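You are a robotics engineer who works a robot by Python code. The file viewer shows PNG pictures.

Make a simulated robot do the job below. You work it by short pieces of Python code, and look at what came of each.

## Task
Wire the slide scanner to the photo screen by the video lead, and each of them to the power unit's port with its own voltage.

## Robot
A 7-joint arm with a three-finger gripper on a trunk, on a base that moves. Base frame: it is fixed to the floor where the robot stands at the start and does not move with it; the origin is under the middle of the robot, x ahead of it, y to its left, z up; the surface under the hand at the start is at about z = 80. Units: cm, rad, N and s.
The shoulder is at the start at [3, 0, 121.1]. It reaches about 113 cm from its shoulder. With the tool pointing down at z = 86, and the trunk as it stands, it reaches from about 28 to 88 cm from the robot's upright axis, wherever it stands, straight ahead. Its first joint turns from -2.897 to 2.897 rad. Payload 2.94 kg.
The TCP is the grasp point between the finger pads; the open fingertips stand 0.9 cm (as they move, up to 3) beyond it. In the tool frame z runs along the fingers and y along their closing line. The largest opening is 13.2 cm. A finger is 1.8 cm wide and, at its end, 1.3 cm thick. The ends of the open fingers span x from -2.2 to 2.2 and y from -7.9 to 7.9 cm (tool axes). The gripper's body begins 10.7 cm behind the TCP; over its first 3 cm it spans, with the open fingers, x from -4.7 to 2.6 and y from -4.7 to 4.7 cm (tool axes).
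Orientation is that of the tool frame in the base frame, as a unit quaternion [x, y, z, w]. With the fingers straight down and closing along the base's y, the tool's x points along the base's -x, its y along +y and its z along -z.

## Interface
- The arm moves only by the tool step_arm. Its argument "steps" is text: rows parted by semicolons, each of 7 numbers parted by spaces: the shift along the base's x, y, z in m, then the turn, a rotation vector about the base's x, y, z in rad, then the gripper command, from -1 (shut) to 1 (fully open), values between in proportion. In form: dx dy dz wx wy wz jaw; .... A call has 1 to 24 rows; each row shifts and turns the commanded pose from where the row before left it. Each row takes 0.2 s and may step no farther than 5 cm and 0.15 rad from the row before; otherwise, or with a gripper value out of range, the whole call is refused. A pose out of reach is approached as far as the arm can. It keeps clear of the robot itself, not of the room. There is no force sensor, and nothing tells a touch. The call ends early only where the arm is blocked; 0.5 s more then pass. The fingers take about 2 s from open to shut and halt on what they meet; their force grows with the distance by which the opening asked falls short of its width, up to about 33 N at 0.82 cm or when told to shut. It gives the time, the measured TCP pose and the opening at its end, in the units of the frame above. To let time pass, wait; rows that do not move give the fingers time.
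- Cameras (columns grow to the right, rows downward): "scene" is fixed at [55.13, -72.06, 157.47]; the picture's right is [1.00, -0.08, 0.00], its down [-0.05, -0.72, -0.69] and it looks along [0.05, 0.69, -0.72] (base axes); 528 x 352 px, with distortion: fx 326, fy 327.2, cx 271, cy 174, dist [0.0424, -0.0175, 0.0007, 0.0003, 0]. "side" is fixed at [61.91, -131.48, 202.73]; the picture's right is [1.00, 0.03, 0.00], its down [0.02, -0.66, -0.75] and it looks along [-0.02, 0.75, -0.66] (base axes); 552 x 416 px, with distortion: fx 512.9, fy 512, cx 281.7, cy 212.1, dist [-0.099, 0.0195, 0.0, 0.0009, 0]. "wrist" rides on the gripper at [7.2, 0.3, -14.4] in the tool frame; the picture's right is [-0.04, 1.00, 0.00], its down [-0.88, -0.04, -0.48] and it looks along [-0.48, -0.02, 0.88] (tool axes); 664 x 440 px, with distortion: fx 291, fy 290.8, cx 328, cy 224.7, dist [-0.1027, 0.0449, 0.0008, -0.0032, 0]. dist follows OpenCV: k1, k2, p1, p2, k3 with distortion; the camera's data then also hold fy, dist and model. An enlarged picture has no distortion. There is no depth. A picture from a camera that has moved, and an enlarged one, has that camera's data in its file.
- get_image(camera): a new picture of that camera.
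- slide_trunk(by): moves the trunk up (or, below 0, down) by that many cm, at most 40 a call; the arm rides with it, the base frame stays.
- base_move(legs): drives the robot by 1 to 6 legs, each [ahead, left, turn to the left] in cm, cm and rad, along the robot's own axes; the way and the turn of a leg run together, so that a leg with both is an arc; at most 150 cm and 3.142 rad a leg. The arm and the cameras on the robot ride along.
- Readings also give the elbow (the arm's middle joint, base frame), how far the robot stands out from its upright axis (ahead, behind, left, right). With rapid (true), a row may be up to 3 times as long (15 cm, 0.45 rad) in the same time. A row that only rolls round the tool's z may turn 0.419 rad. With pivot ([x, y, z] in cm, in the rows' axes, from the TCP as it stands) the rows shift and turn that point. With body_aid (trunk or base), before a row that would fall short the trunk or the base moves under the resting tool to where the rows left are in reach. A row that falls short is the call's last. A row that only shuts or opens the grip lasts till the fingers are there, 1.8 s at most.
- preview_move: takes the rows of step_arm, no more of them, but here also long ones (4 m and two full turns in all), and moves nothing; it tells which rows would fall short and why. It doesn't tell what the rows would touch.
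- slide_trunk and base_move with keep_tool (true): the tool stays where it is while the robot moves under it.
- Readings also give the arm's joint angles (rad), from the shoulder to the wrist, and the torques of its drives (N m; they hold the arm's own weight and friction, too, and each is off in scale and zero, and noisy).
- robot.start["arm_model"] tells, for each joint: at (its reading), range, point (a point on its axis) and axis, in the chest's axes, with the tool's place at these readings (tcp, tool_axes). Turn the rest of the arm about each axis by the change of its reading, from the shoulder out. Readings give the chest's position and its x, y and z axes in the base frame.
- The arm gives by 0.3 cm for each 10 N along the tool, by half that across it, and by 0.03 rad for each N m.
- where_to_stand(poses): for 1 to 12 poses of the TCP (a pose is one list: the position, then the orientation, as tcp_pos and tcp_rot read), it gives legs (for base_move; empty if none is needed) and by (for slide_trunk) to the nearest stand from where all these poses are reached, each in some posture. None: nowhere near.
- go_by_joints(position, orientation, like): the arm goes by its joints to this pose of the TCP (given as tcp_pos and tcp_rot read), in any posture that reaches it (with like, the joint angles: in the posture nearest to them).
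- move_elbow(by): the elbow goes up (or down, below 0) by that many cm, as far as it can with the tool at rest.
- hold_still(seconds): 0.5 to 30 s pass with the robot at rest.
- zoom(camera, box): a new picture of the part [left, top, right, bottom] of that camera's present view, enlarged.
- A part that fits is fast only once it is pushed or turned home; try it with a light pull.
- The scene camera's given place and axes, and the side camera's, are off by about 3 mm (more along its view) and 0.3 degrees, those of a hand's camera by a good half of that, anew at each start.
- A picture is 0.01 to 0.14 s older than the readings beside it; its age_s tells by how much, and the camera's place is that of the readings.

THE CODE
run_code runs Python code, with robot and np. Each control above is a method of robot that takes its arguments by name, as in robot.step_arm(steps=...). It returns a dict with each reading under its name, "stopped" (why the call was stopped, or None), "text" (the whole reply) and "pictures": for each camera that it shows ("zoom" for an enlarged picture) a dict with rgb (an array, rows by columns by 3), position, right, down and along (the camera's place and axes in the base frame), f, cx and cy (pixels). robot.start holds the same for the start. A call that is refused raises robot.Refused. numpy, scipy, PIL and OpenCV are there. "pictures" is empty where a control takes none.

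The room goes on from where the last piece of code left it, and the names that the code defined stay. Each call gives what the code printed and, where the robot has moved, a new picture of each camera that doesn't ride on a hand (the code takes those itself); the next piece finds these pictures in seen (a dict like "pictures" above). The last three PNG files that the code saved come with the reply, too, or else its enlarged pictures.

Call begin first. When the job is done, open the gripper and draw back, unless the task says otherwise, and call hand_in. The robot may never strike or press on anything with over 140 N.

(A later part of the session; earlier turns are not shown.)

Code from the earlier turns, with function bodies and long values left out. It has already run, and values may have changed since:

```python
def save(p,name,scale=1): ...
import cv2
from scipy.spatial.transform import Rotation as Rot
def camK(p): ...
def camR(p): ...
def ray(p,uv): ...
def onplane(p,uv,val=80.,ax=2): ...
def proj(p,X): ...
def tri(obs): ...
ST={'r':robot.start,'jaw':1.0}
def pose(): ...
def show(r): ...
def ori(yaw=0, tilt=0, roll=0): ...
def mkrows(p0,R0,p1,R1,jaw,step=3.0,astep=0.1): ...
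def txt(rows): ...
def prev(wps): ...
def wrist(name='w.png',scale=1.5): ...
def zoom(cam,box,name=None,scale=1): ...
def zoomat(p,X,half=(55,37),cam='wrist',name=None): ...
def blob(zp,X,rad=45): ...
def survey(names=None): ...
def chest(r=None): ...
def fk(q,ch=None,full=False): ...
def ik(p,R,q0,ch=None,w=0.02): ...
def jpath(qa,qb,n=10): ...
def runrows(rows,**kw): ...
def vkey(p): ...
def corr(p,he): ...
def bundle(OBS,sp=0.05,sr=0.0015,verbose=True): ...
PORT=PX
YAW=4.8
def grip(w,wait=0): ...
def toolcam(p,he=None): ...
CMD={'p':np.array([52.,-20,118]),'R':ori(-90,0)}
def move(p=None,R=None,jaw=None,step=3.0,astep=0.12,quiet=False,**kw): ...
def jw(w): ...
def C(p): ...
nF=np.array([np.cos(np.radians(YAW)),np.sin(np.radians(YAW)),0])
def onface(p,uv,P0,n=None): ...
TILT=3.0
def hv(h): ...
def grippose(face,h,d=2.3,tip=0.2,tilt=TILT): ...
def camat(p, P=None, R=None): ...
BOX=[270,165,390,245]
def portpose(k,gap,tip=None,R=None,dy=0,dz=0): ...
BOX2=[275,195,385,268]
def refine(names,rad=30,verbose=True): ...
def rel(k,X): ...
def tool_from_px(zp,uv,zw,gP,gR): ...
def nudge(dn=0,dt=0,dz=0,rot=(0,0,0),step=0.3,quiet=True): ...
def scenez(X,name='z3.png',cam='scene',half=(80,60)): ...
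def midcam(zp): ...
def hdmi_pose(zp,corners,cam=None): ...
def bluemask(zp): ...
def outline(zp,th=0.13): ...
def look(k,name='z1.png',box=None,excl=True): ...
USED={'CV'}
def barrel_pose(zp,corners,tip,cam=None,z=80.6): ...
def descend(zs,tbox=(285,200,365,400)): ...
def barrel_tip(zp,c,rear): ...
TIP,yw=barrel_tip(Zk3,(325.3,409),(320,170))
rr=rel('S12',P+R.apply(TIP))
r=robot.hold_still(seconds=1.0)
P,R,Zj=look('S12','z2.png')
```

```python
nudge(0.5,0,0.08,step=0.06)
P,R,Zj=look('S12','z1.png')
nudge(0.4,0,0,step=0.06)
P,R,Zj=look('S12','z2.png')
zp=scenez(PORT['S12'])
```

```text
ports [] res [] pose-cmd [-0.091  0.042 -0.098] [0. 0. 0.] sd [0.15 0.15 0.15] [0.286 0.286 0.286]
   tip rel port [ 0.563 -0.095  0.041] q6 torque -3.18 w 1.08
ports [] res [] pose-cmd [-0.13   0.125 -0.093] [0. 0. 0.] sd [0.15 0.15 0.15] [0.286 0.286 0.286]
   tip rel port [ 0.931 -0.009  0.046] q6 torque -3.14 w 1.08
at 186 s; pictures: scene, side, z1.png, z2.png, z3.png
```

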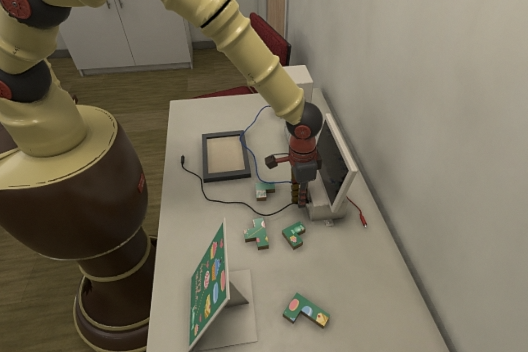

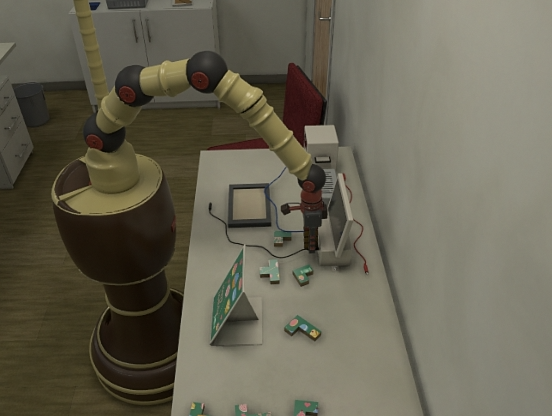

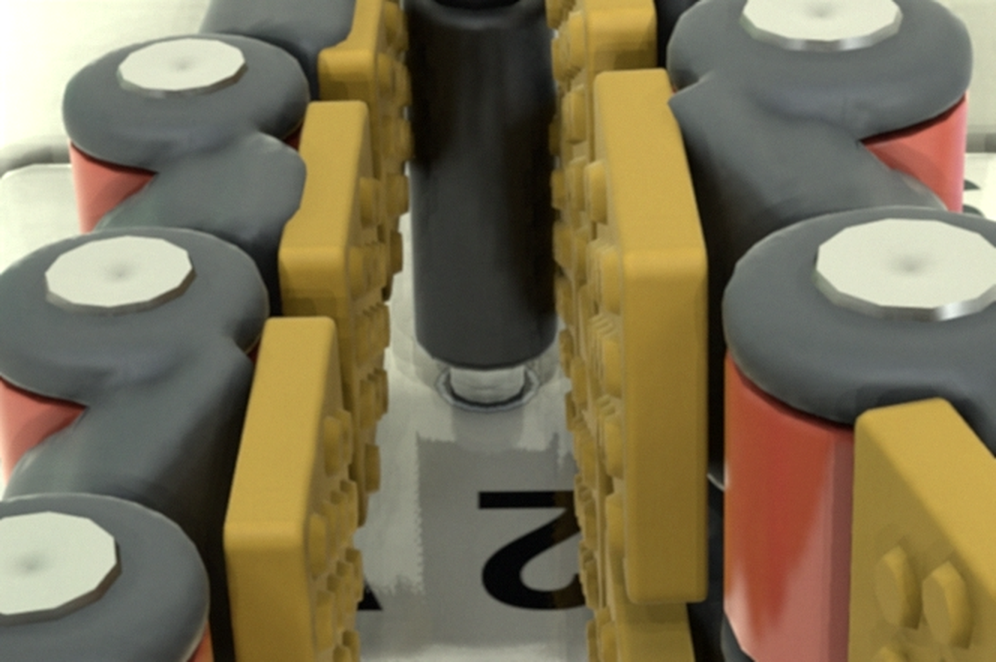

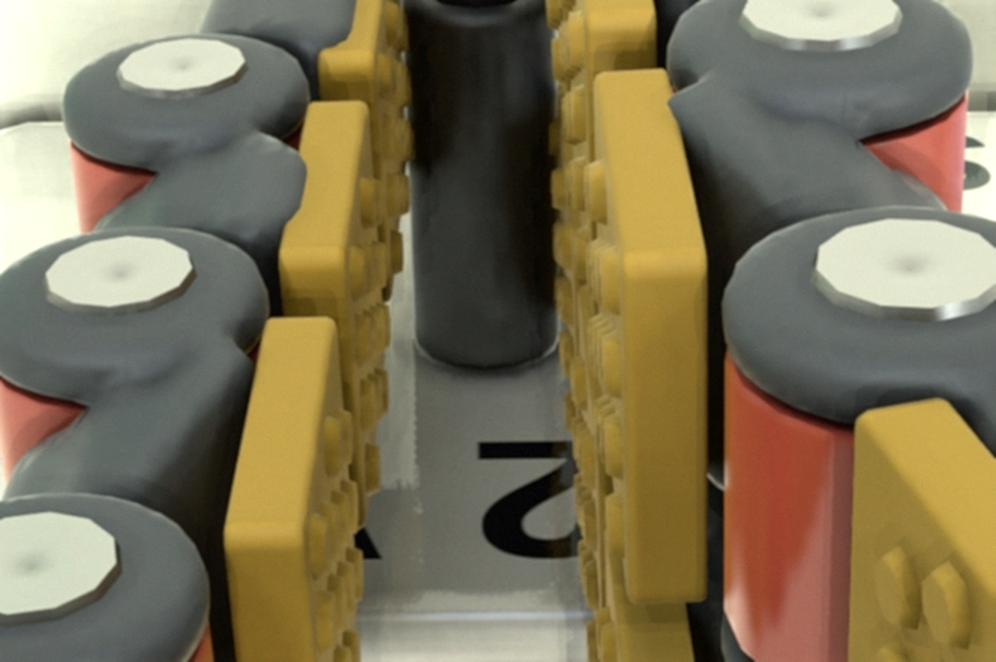

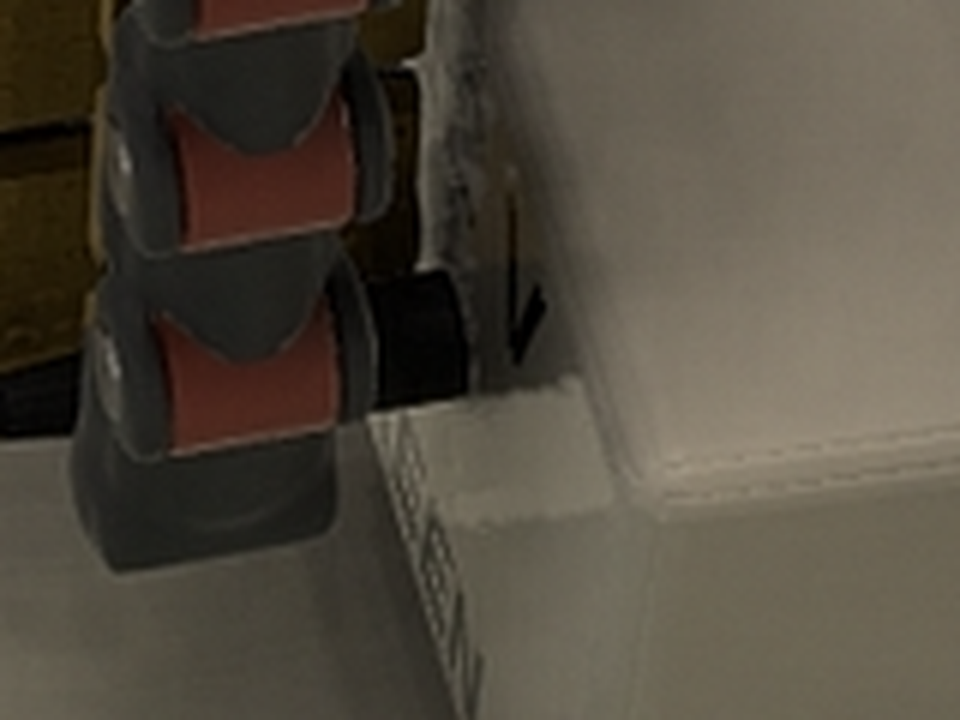

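```python
def textshift(ref,zp,tb):
    up=4
    a=cv2.resize(cv2.cvtColor(ref['rgb'],cv2.COLOR_RGB2GRAY).astype(np.float32),None,fx=up,fy=up,interpolation=cv2.INTER_CUBIC)
    b=cv2.resize(cv2.cvtColor(zp['rgb'],cv2.COLOR_RGB2GRAY).astype(np.float32),None,fx=up,fy=up,interpolation=cv2.INTER_CUBIC)
    t=a[tb[1]*up:tb[3]*up,tb[0]*up:tb[2]*up]; m0=40
    y0=max(0,tb[1]-m0)*up; x0=(tb[0]-15)*up
    m=cv2.matchTemplate(b[y0:(tb[3]+m0)*up,x0:(tb[2]+15)*up],t,cv2.TM_CCOEFF_NORMED); _,v,_,l=cv2.minMaxLoc(m)
    return (l[0]+x0)/up-tb[0],(l[1]+y0)/up-tb[1]
def seat(ref,steps,tb=(300,280,375,385),pb=(285,215,365,252)):
    for d in steps:
        nudge(d,0,0,step=0.1); zp=zoom('wrist',BOX2)
        a=textshift(ref,zp,tb); b=textshift(ref,zp,pb)
        print('step',d,'face shift px',a,'plug shift px',b,'deeper by mm %.2f'%(-(a[1]-b[1])/7.4),'q6 torque',ST['r']['joint torques'][5])
    return zp
zp=seat(Zj,[0.2,0.2,-0.9,0.8,-0.55]); save(zp,'z1.png',1.5)
```

```text
step 0.2 face shift px (0.25, -0.5) plug shift px (0.25, 0.0) deeper by mm 0.07 q6 torque -4.65
step 0.2 face shift px (1.0, -1.75) plug shift px (0.5, 0.0) deeper by mm 0.24 q6 torque -6.05
step -0.9 face shift px (0.25, 1.0) plug shift px (0.25, 0.25) deeper by mm -0.10 q6 torque -0.22
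step 0.8 face shift px (0.25, -1.25) plug shift px (0.25, 0.0) deeper by mm 0.17 q6 torque -5.31
step -0.55 face shift px (0.25, -0.5) plug shift px (0.25, 0.0) deeper by mm 0.07 q6 torque -2.25
at 192 s; pictures: scene, side, z1.png
```

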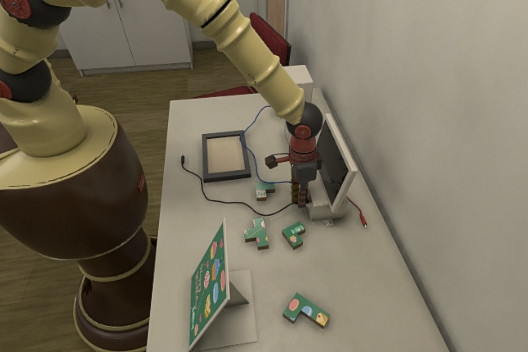

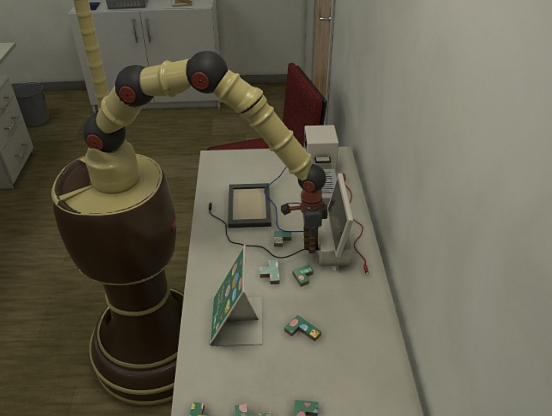

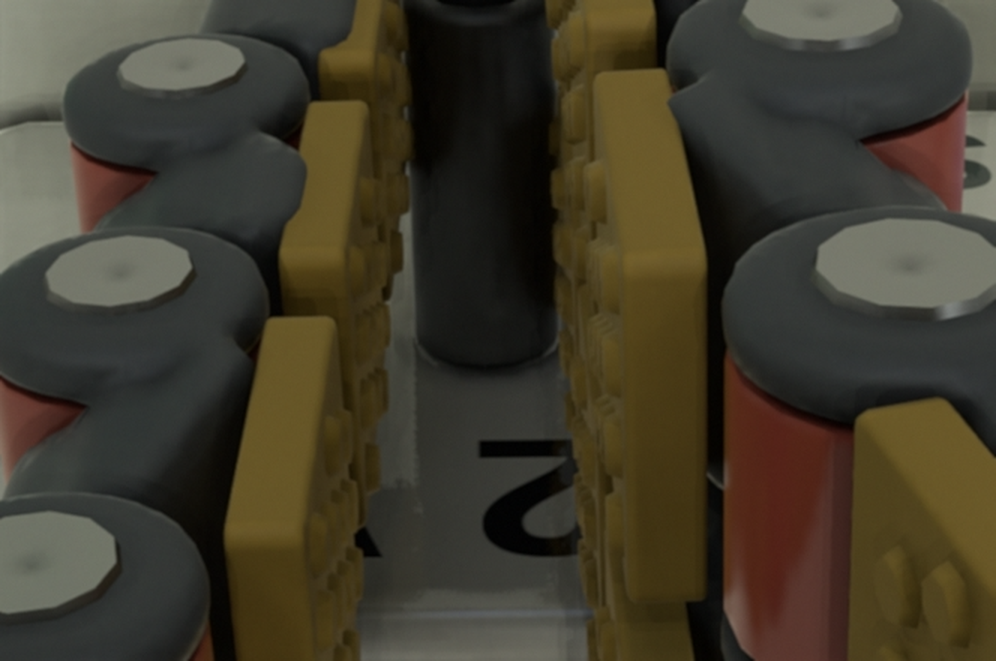

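```python
zp=seat(Zj,[-0.42,0.95,-0.6])
def release(w=2.8):
    grip(w,2); nudge(-0.5,0,0,step=0.3); move(CMD['p']+[0,0,5]-0.5*nF,step=1.5,quiet=True)
release(); USED.add('S12')
zp=scenez(PORT['S12'])
move([52,-8,102],ori(20,TILT),step=2.5,quiet=True)
move([40,6,100],ori(45,0),step=2.5)
W=wrist()
```

```text
step -0.42 face shift px (0.5, 2.25) plug shift px (0.25, 0.25) deeper by mm -0.27 q6 torque 0.58
step 0.95 face shift px (0.5, -1.25) plug shift px (0.5, 0.0) deeper by mm 0.17 q6 torque -4.52
step -0.6 face shift px (-0.5, -0.25) plug shift px (0.0, 0.0) deeper by mm 0.03 q6 torque -1.59
width 2.82 pos [68.06, -13.65, 86.25]
t 204.7 at [40.06  6.19 99.97] err [ 0.06  0.19 -0.03] [-0.36 -0.03  0.03] w 2.82 q [-0.166, -0.084, 0.538, 2.128, -0.005, 0.559, -0.614]
at 205 s; pictures: scene, side, z3.png, w.png
```

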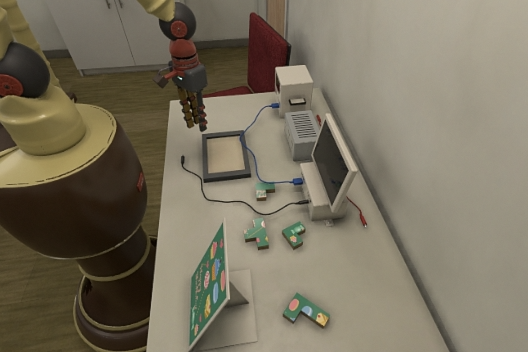

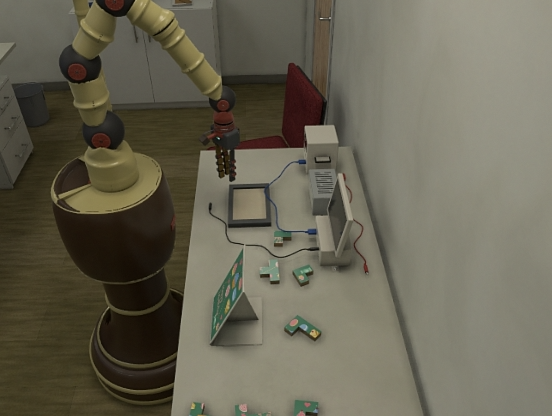

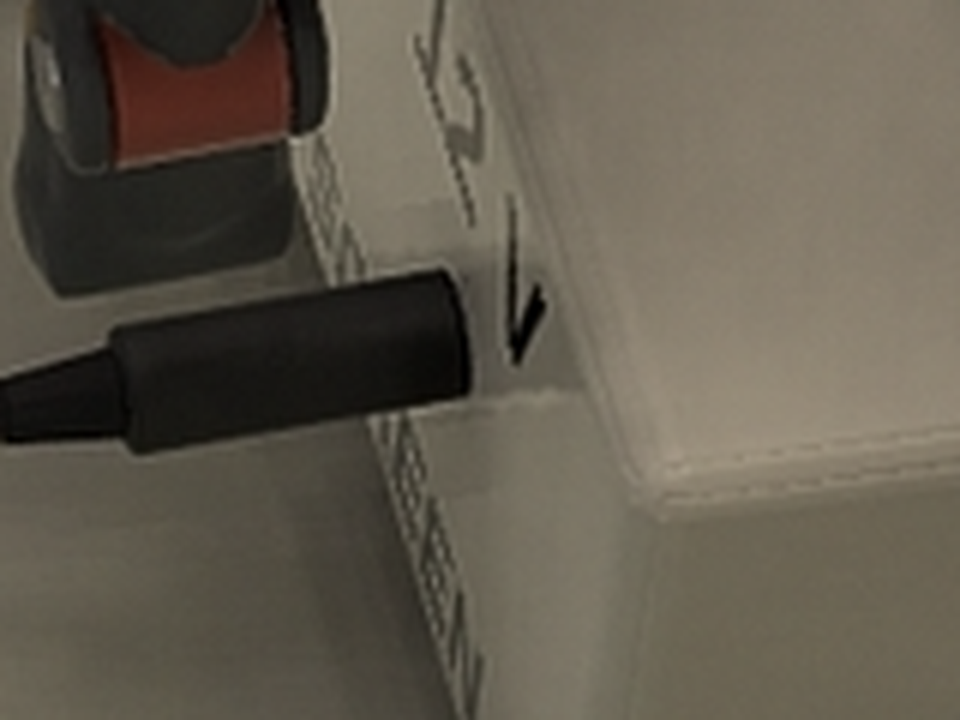

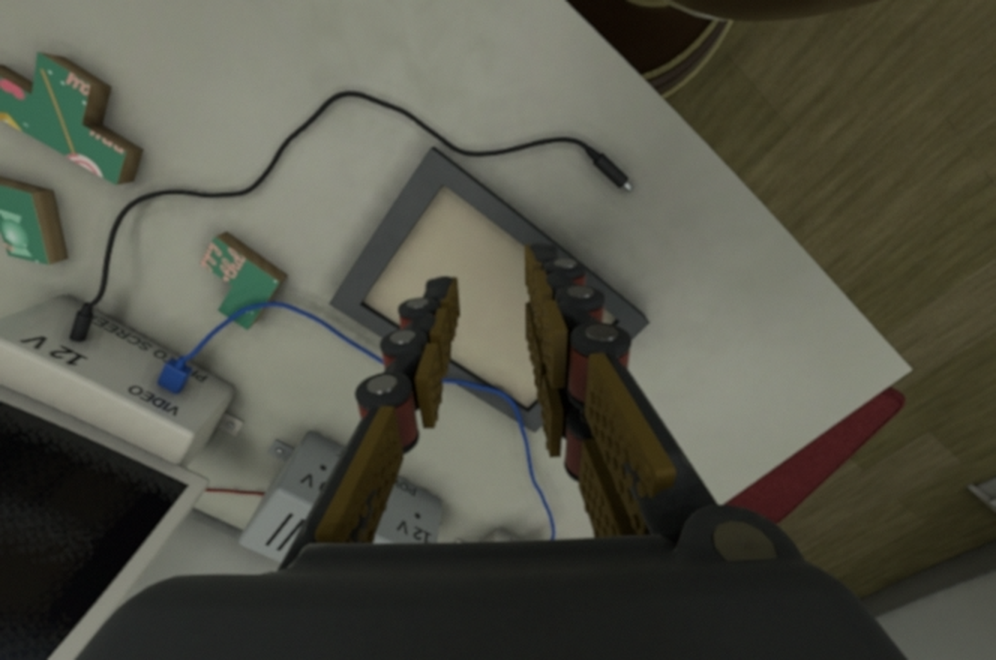

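```python
K1=onplane(C(W),(610/1.5,170/1.5),80.6); print(K1)
def resync():
    # after a base or trunk move: take the commanded pose from the readings, averaged
    Ps=[pose()[0]]; Qs=[pose()[1].as_quat()]
    for i in range(4):
        r=runrows([[0]*6+[ST['jaw']]]); Ps.append(pose()[0]); Qs.append(pose()[1].as_quat())
    print(np.array(Ps).T); CMD['p']=np.mean(Ps,0); CMD['R']=Rot.from_quat(np.array(Qs)).mean()
r=robot.base_move(legs=[[-10,0,0]]); ST['r']=r; print(r['text']); resync()
move([K1[0],K1[1]-1,98],ori(92,TILT),jaw=jw(3.2))
move([K1[0],K1[1]-1,90],ori(92,TILT),step=2)
W=wrist(); Z=zoomat(W,K1,name='z1.png')
```

```text
[31.719 10.335 80.6  ]
clock: 206.4
tcp_pos: [30.03, 6.02, 100.09]
tcp_rot: [-0.38, 0.925, 0.0, 0.0]
gripper_width: 2.82
joint angles: [-0.162, -0.084, 0.538, 2.128, 0.002, 0.559, -0.623]
joint torques: [0.84, -12.71, -16.84, -8.36, 0.09, 0.23, 0.03]
elbow: [4.54, 2.1, 159.76]
trunk travel left (down, up): [-25.6, 28.4]
robot x, y, heading: [-9.67, -0.11, -0.002]
stands out: [45.8, 28.2, 27.6, 27.0]
chest position: [-9.67, 0.19, 119.08]
chest axes: [[1.0, -0.0034, -0.0028], [0.0034, 1.0, -0.0013], [0.0028, 0.0013, 1.0]]
[[ 30.03  30.17  30.14  30.15  30.15]
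 [  6.02   5.93   5.95   5.94   5.94]
 [100.09 100.02 100.02 100.02 100.02]]
t 210.2 at [31.73  9.36 98.08] err [0.011 0.025 0.08 ] [-0.08  0.1   0.19] w 3.26 q [-0.204, -0.024, 0.572, 2.061, 0.105, 0.527, -1.497]
t 211.5 at [31.69  9.32 89.96] err [-0.029 -0.015 -0.04 ] [-0.08  0.11  0.03] w 3.26 q [-0.201, 0.103, 0.682, 2.007, 0.157, 0.347, -1.557]
at 211 s; pictures: scene, side, w.png, z1.png
```

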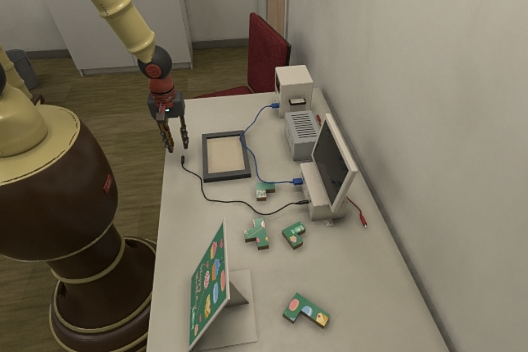

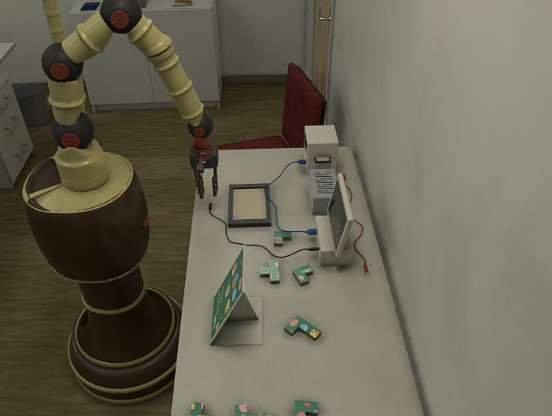

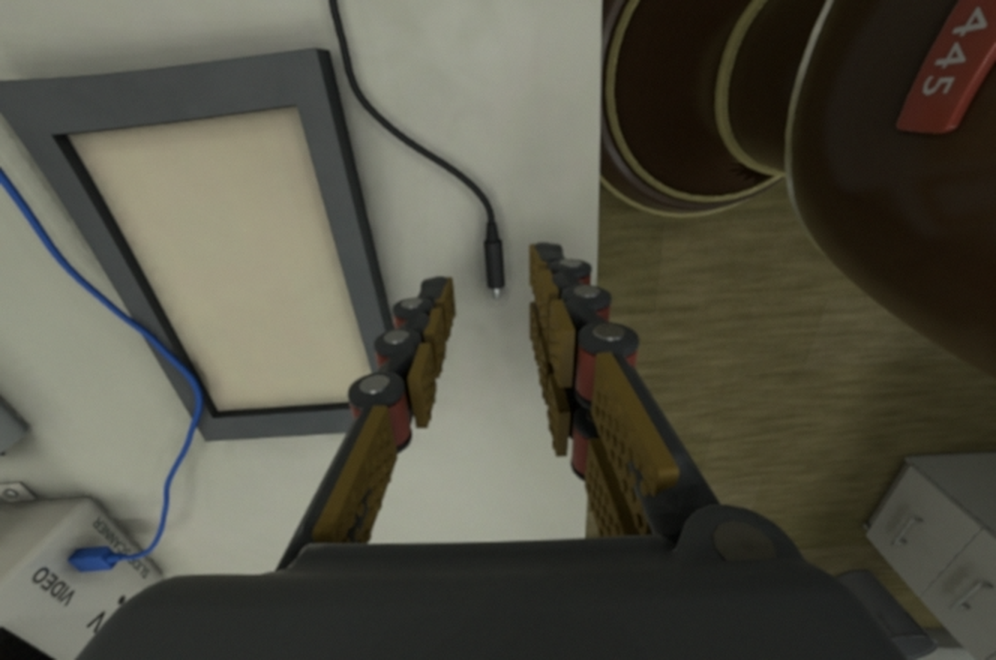

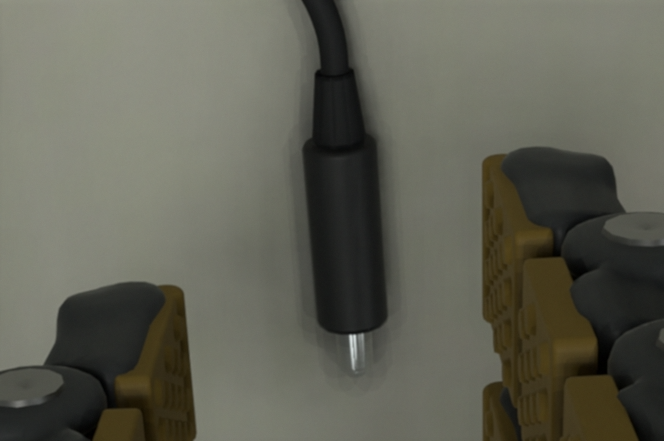

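```python
f,h=barrel_pose(Z,[(303,148),(376,143),(387,317),(317,322)],(356,377)); print(f)
gp,gR=grippose(f,h,d=2.28)
move(gp+[0,0,1.5],gR,step=1.5); grip(2.4,1)
Z=descend([0.5,0.2,0.05,-0.1]); save(Z,'z1.png')
```

```text
face [31.602 12.016 80.6  ] len 2.717533577343416 w 1.042264033099942 1.0581549325797057 tip len 0.9691686128117443 heading 93.47342883768314
[31.604 12.005 80.6  ]
t 212.8 at [31.74  9.48 84.58] err [-0.011 -0.098 -0.066] [ 0.24  0.08 -0.15] w 3.26 q [-0.202, 0.194, 0.766, 1.934, 0.239, 0.244, -1.662]
width 2.45 pos [31.71, 9.48, 84.54]
0.5 z 83.5 shift  [-18.72, -17.16, -4.92]
0.2 z 83.32 shift (0, 15) [-18.64, -17.23, -4.29]
0.05 z 83.12 shift (2, 0) [-18.51, -16.95, -4.25]
-0.1 z 82.98 shift (-2, 5) [-18.06, -17.53, -4.42]
at 216 s; pictures: scene, side, z1.png
```

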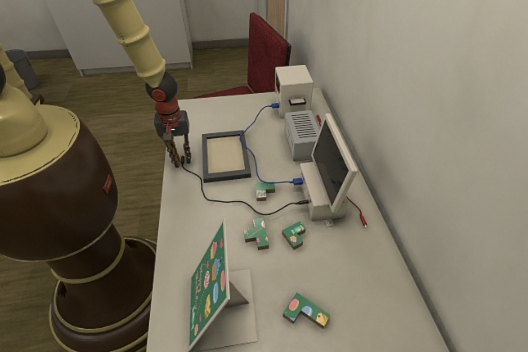

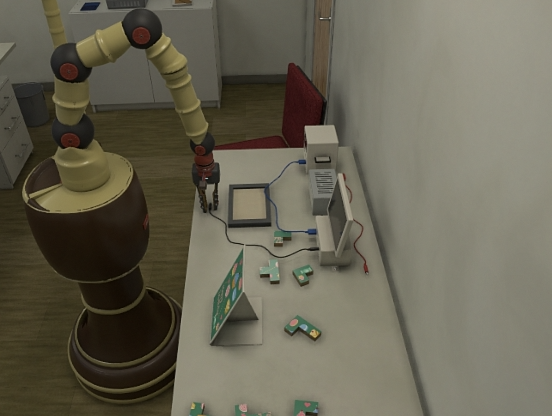

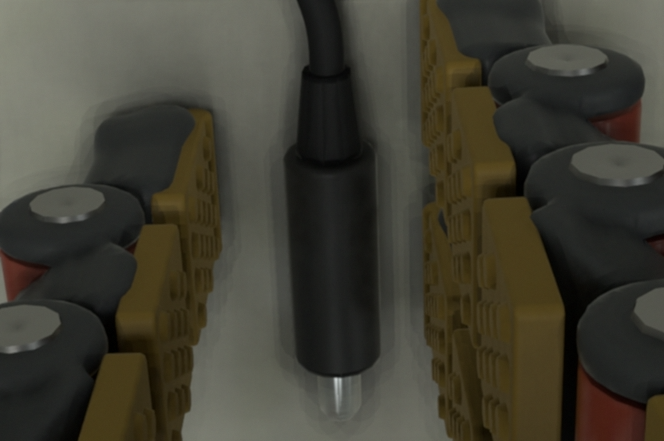

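```python
gp=gp-0.1*hv(h)+0.05*hv(h+90)
move(gp+[0,0,-0.1],gR,step=0.3,quiet=True)
grip(0,2)
Zk=zoom('wrist',BOX,'z2.png'); GP=(pose(),CMD['p'].copy(),CMD['R'])
gP=np.array([GP[1][0],GP[1][1],83.02]); gRR=GP[2]
move(CMD['p']+[0.5,-0.5,4],step=1,quiet=True)
move([37,6,100],ori(85,TILT),step=2,quiet=True)
move([45,9,107],ori(65,TILT),step=2,quiet=True)
move([54,17,102],ori(30,TILT),step=2,quiet=True)
move([59,20.2,94],ori(YAW,TILT),step=2)
W=wrist(); Zk3=zoom('wrist',BOX,'z3.png')
```

```text
width 1.06 pos [31.65, 9.37, 83.03]
t 226.4 at [58.99 20.09 93.94] err [-0.01 -0.11 -0.06] [-0.13  0.01  0.01] w 1.06 q [-0.305, 0.597, 0.401, 1.319, -0.021, 0.766, 0.232]
at 226 s; pictures: scene, side, z2.png, w.png, z3.png
```

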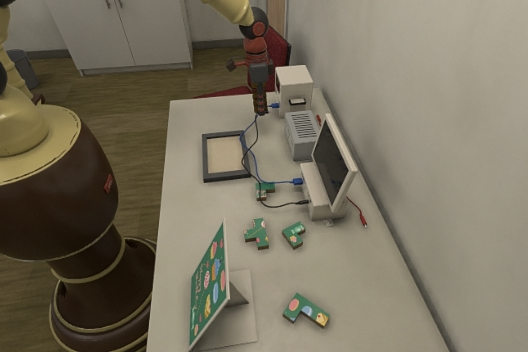

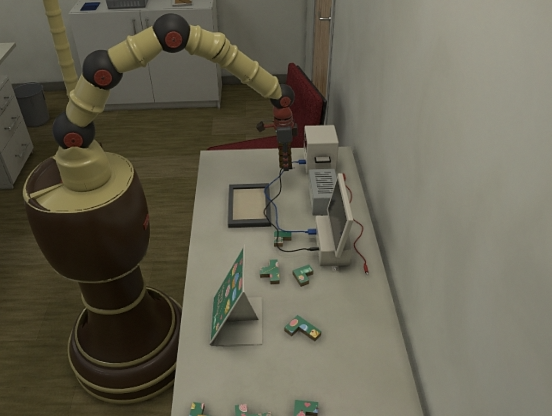

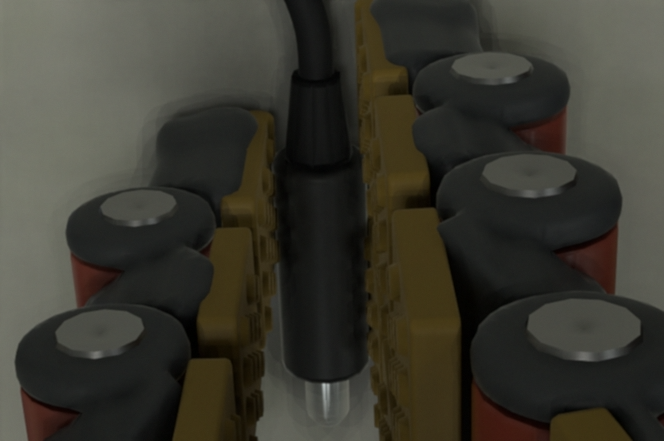

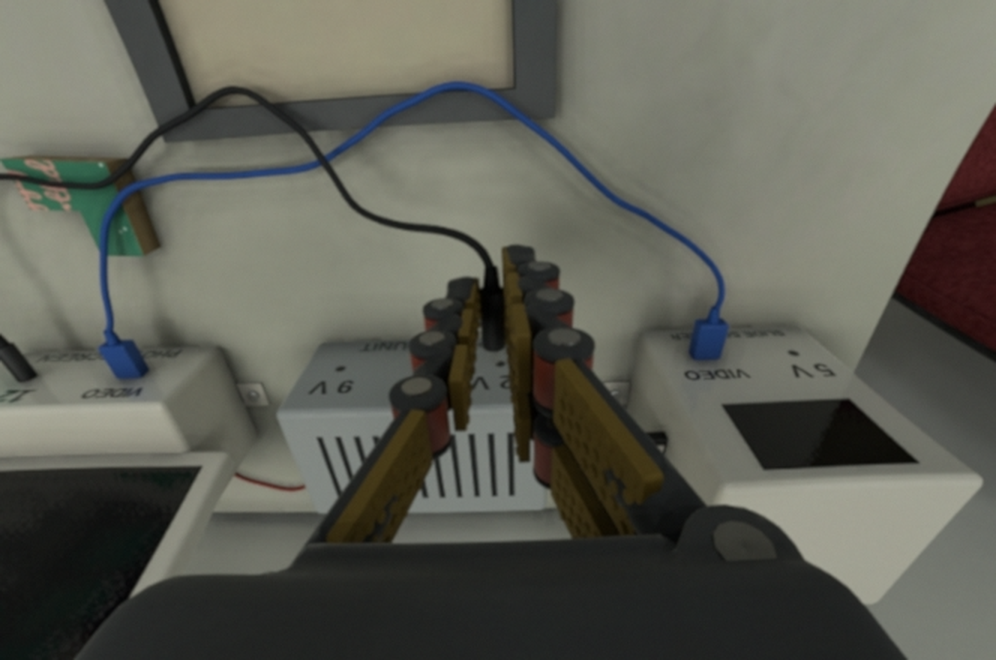

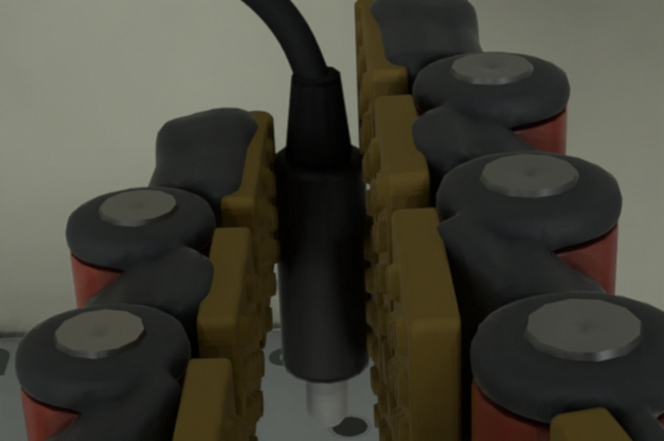

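```python
TIP,yw=barrel_tip(Zk3,(327.5,406),(320,167))
Rin=ori(YAW-yw,TILT)
p,R=portpose('P12',2.8,R=Rin,dz=0.25); move(p+[0,0,3],R,step=1.5,quiet=True); move(p,R,step=1,quiet=True)
p,R=portpose('P12',1.3,R=Rin,dz=0.25); move(p,R,step=0.5)
def settle(): ST['r']=robot.hold_still(seconds=0.8)
settle()
P,R,Zj=look('P12',excl=False)
```

```text
TIP [-3.225 -0.132  2.592] yaw in hand -0.893828448157308
t 229.9 at [63.   20.55 86.47] err [-0.095 -0.068 -0.039] [0.08 0.02 0.16] w 1.06 q [-0.291, 0.794, 0.386, 1.159, -0.012, 0.744, 0.194]
ports ['P9', 'P5', 'P12', 'C5'] res [ 0.1  0.1 -0.1 -0.3 -0.1  0.3  0.  -0.1] pose-cmd [ 0.049 -0.078  0.03 ] [ 0.143 -0.019  0.282] sd [0.017 0.011 0.025] [0.051 0.282 0.038]
   tip rel port [-1.256 -0.06   0.282] q6 torque -0.1 w 1.06
at 231 s; pictures: scene, side, z1.png
```

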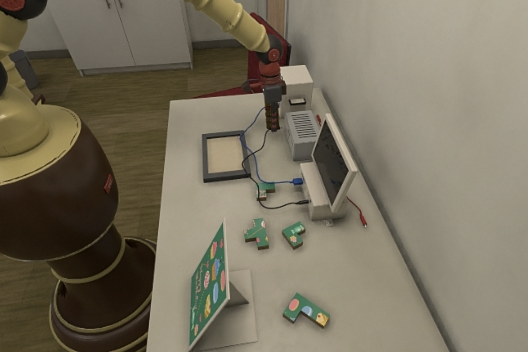

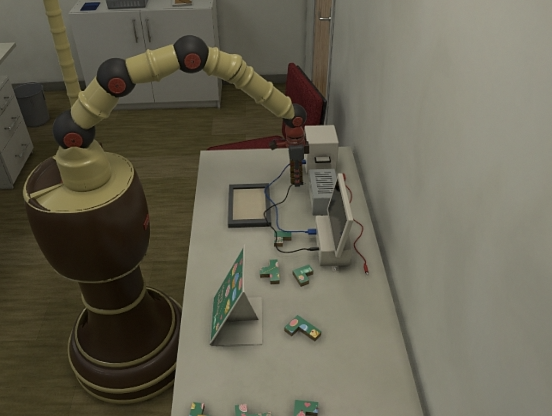

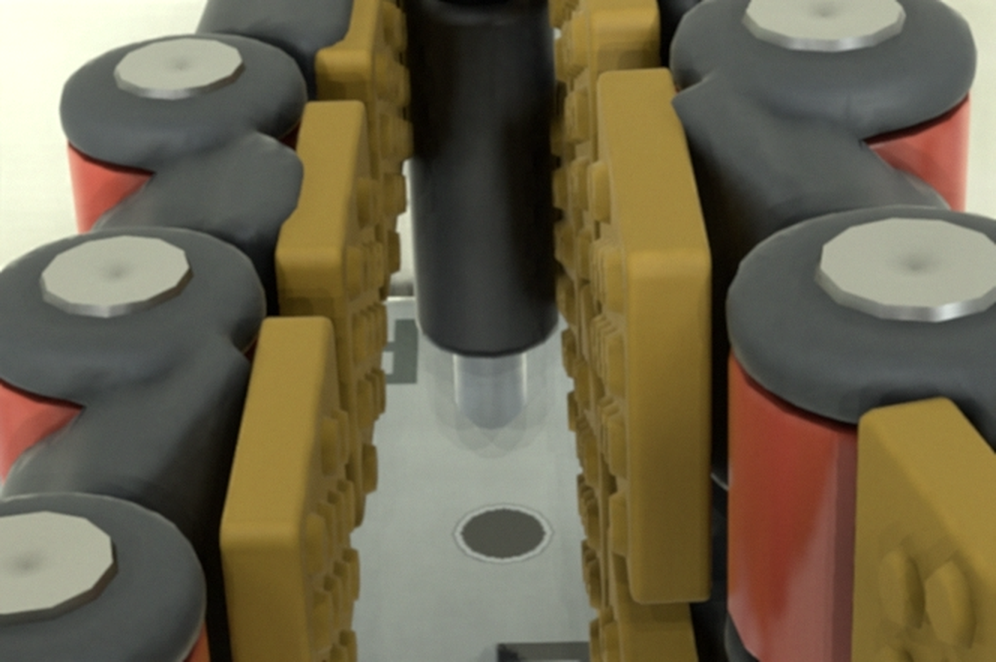

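```python
def servo(k,P,R,dz=0.11,gaps=(0.8,0.55,0.45)):
    for g in gaps:
        rr=rel(k,P+R.apply(TIP)); dt=-rr[1]; dt=0 if abs(dt)<0.02 else 0.6*dt
        nudge(-g-rr[0],dt,0.8*(dz-rr[2]),step=0.1); settle()
        P,R,Zj=look(k,'z1.png',excl=False)
    return P,R
P,R=servo('P12',P,R)
rr=rel('P12',P+R.apply(TIP))
nudge(0.05-rr[0],0,0,step=0.06); settle()
P,R,Zj=look('P12','z2.png')
zp=scenez(PORT['P12'])
```

```text
ports ['P9', 'P5', 'P12', 'C5'] res [ 0.2  0.2 -0.2 -0.3 -0.   0.1  0.  -0. ] pose-cmd [ 0.151 -0.087 -0.13 ] [0.141 0.011 0.289] sd [0.015 0.01  0.023] [0.049 0.283 0.036]
   tip rel port [-0.7   -0.041 -0.018] q6 torque -0.08 w 1.06
ports ['P9', 'P5', 'P12', 'C5'] res [ 0.2  0.1 -0.1 -0.3 -0.1  0.2  0.  -0.1] pose-cmd [ 0.11  -0.13  -0.099] [0.142 0.008 0.278] sd [0.015 0.01  0.022] [0.05  0.282 0.036]
   tip rel port [-0.595 -0.057  0.116] q6 torque -0.06 w 1.06
ports ['P9', 'P5', 'P12', 'C5'] res [ 0.2 -0.1 -0.2 -0.2 -0.   0.5  0.  -0.1] pose-cmd [ 0.078 -0.184 -0.002] [0.146 0.005 0.301] sd [0.016 0.01  0.022] [0.05  0.283 0.036]
   tip rel port [-0.486 -0.072  0.209] q6 torque -0.09 w 1.06
ports ['P9', 'P5', 'C5'] res [ 0.1  0.3 -0.1 -0.3  0.   0. ] pose-cmd [ 0.074 -0.064  0.006] [ 0.042 -0.016  0.133] sd [0.018 0.019 0.022] [0.075 0.283 0.051]
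   tip rel port [0.056 0.034 0.217] q6 torque -0.91 w 1.06
at 238 s; pictures: scene, side, z1.png, z2.png, z3.png
```

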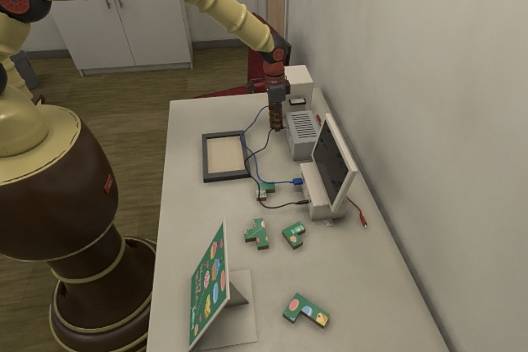

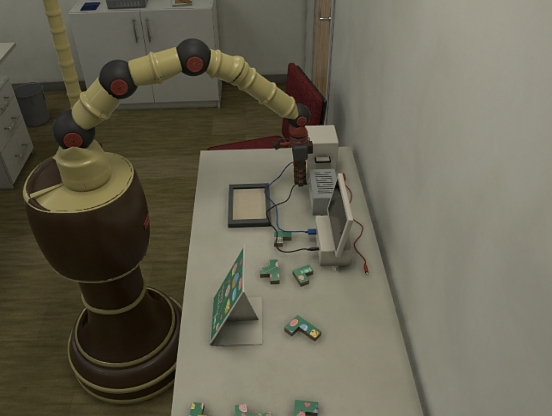

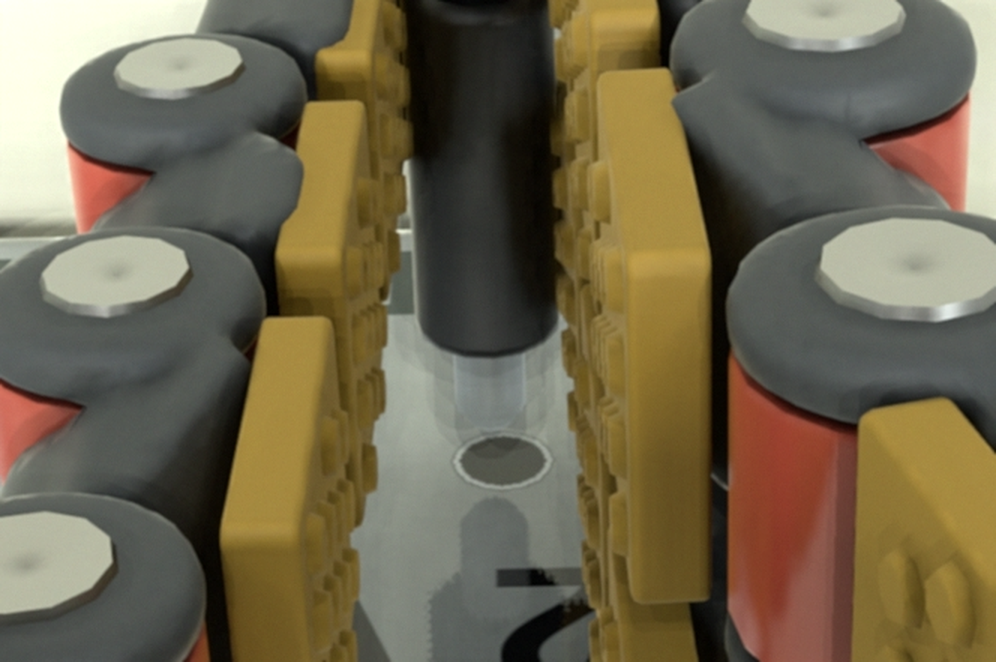

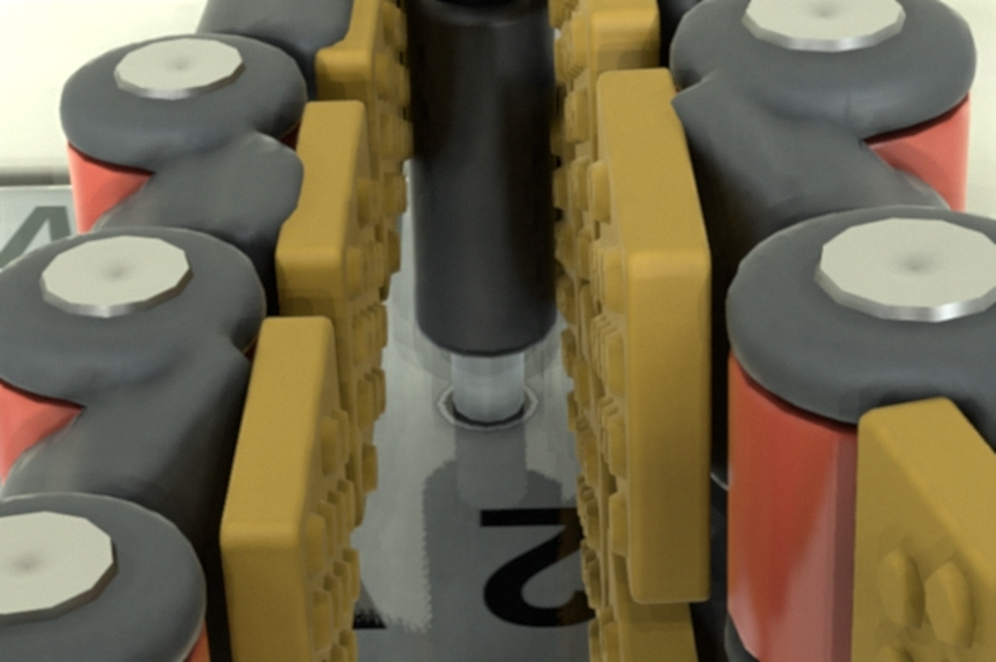

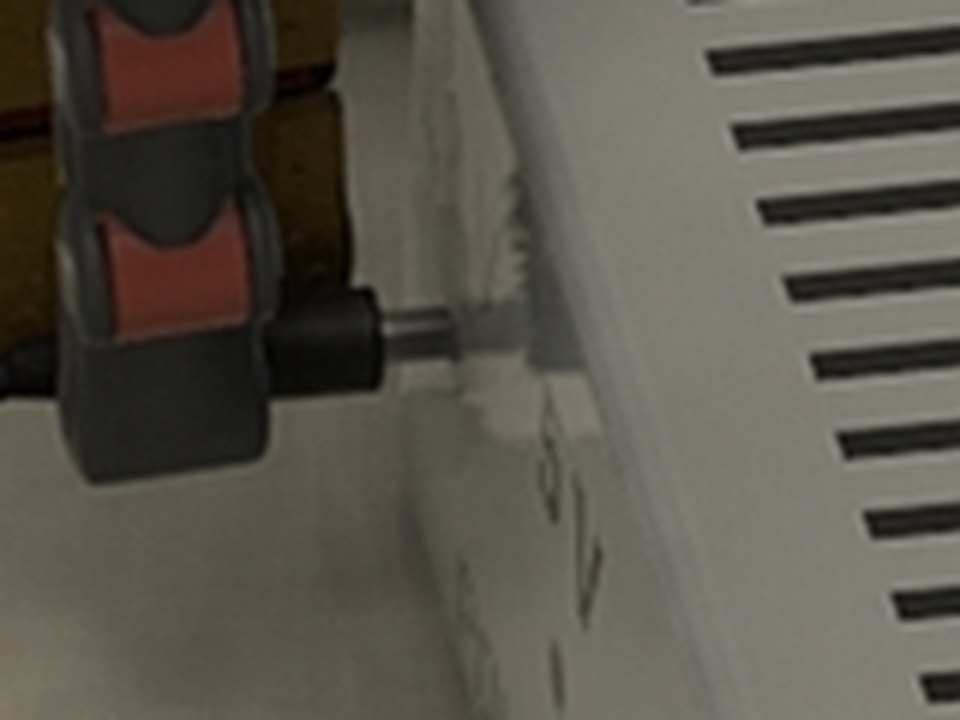

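```python
nudge(0.5,0,-0.03,step=0.07)
P,R,Zj=look('P12',None)
nudge(0.45,0,0,step=0.07)
P,R,Zj=look('P12',None)
nudge(0.25,0,0,step=0.07)
P,R,Zj=look('P12',None)
nudge(0.25,0,0,step=0.07)
P,R,Zj=look('P12','z2.png')
zp=scenez(PORT['P12'])
```

```text
ports ['P9', 'P5', 'C5'] res [ 0.   0.2 -0.1 -0.2  0.   0. ] pose-cmd [-0.145 -0.087  0.031] [ 0.022 -0.001  0.155] sd [0.018 0.018 0.021] [0.074 0.283 0.05 ]
   tip rel port [0.336 0.03  0.212] q6 torque -2.35 w 1.06
ports ['P9', 'P5', 'C5'] res [-0.   0.2 -0.  -0.3  0.   0. ] pose-cmd [-0.198 -0.071 -0.007] [-0.028  0.019  0.086] sd [0.017 0.018 0.02 ] [0.073 0.284 0.048]
   tip rel port [0.733 0.044 0.172] q6 torque -2.97 w 1.06
ports ['P9', 'P5', 'C5'] res [-0.1  0.1  0.1 -0.2  0.   0. ] pose-cmd [-0.308 -0.075 -0.02 ] [-0.089  0.015  0.042] sd [0.017 0.018 0.019] [0.073 0.284 0.047]
   tip rel port [0.873 0.044 0.159] q6 torque -3.37 w 1.06
ports ['P9', 'P5', 'C5'] res [-0.   0.2  0.  -0.2  0.   0. ] pose-cmd [-0.553 -0.098 -0.037] [-0.103  0.028  0.132] sd [0.017 0.018 0.019] [0.073 0.285 0.047]
   tip rel port [0.877 0.046 0.141] q6 torque -4.6 w 1.06
at 244 s; pictures: scene, side, z2.png, z3.png
```

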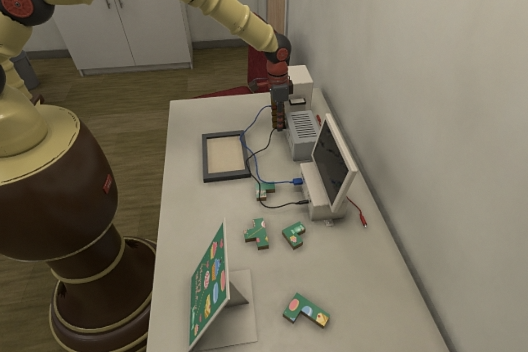

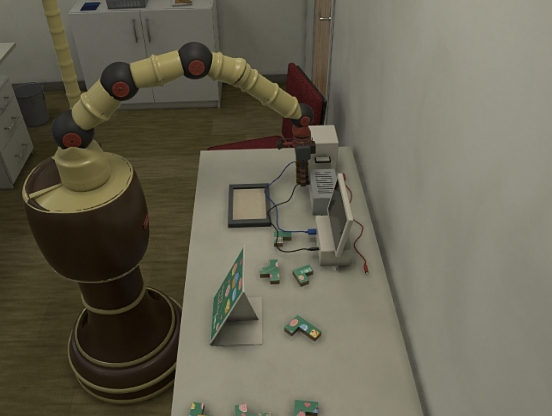

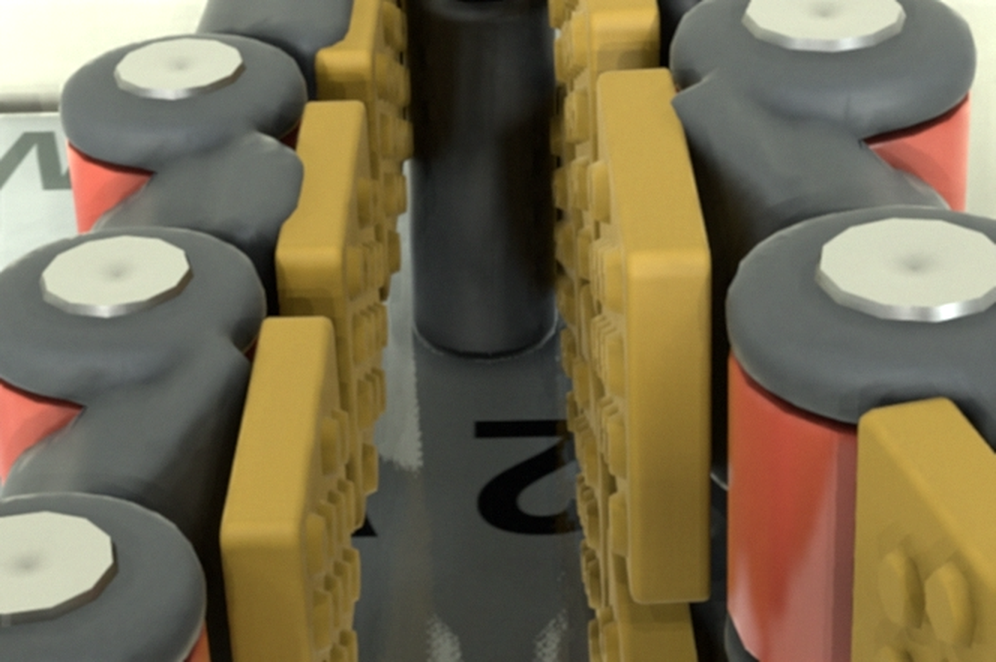

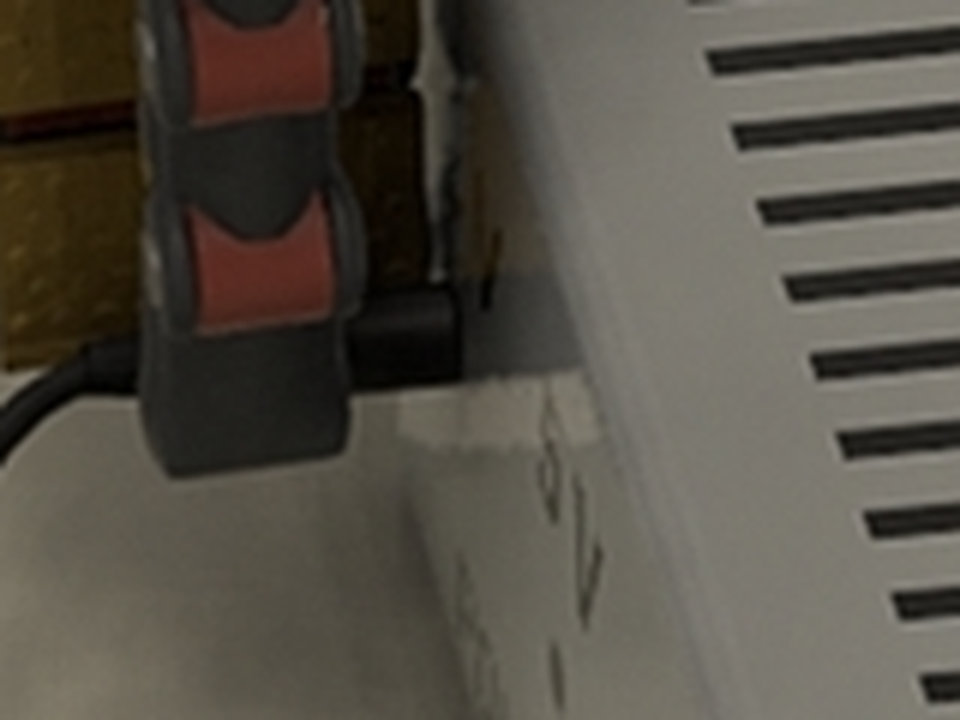

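```python
for d in (-0.92,0.85,-0.5):
    nudge(d,0,0,step=0.1); P,R,Zj=look('P12',None)
release(); USED.add('P12')
zp=scenez(PORT['P12'])
move([52,12,104],ori(0,TILT),step=2.5,quiet=True)
move([44,0,114],ori(-20,0),step=3)
W=wrist()
Zs1=zoom('scene',[300,150,388,238],'z1.png',2)
```

```text
ports ['P9', 'P5', 'C5'] res [ 0.1  0.2 -0.1 -0.2 -0.   0. ] pose-cmd [ 0.355 -0.026 -0.045] [ 0.019 -0.023  0.112] sd [0.017 0.018 0.019] [0.073 0.284 0.047]
   tip rel port [0.87  0.046 0.137] q6 torque 0.72 w 1.06
ports ['P9', 'P5', 'C5'] res [-0.1  0.2  0.  -0.2  0.   0. ] pose-cmd [-0.486 -0.091 -0.038] [-0.078  0.028  0.073] sd [0.017 0.018 0.019] [0.073 0.285 0.047]
   tip rel port [0.874 0.045 0.141] q6 torque -4.0 w 1.06
ports ['P9', 'P5', 'C5'] res [ 0.   0.1  0.  -0.1 -0.   0. ] pose-cmd [ 0.015 -0.053 -0.045] [-0.051 -0.005  0.077] sd [0.017 0.018 0.019] [0.073 0.284 0.047]
   tip rel port [0.877 0.043 0.136] q6 torque -0.9 w 1.06
width 2.76 pos [65.23, 20.83, 86.47]
t 257.2 at [ 44.5   -0.11 113.99] err [ 0.5  -0.11 -0.01] [-0.11  0.02  0.19] w 2.76 q [0.0, 0.044, 0.382, 1.724, -0.002, 0.988, 0.342]
at 257 s; pictures: scene, side, z3.png, w.png, z1.png
```

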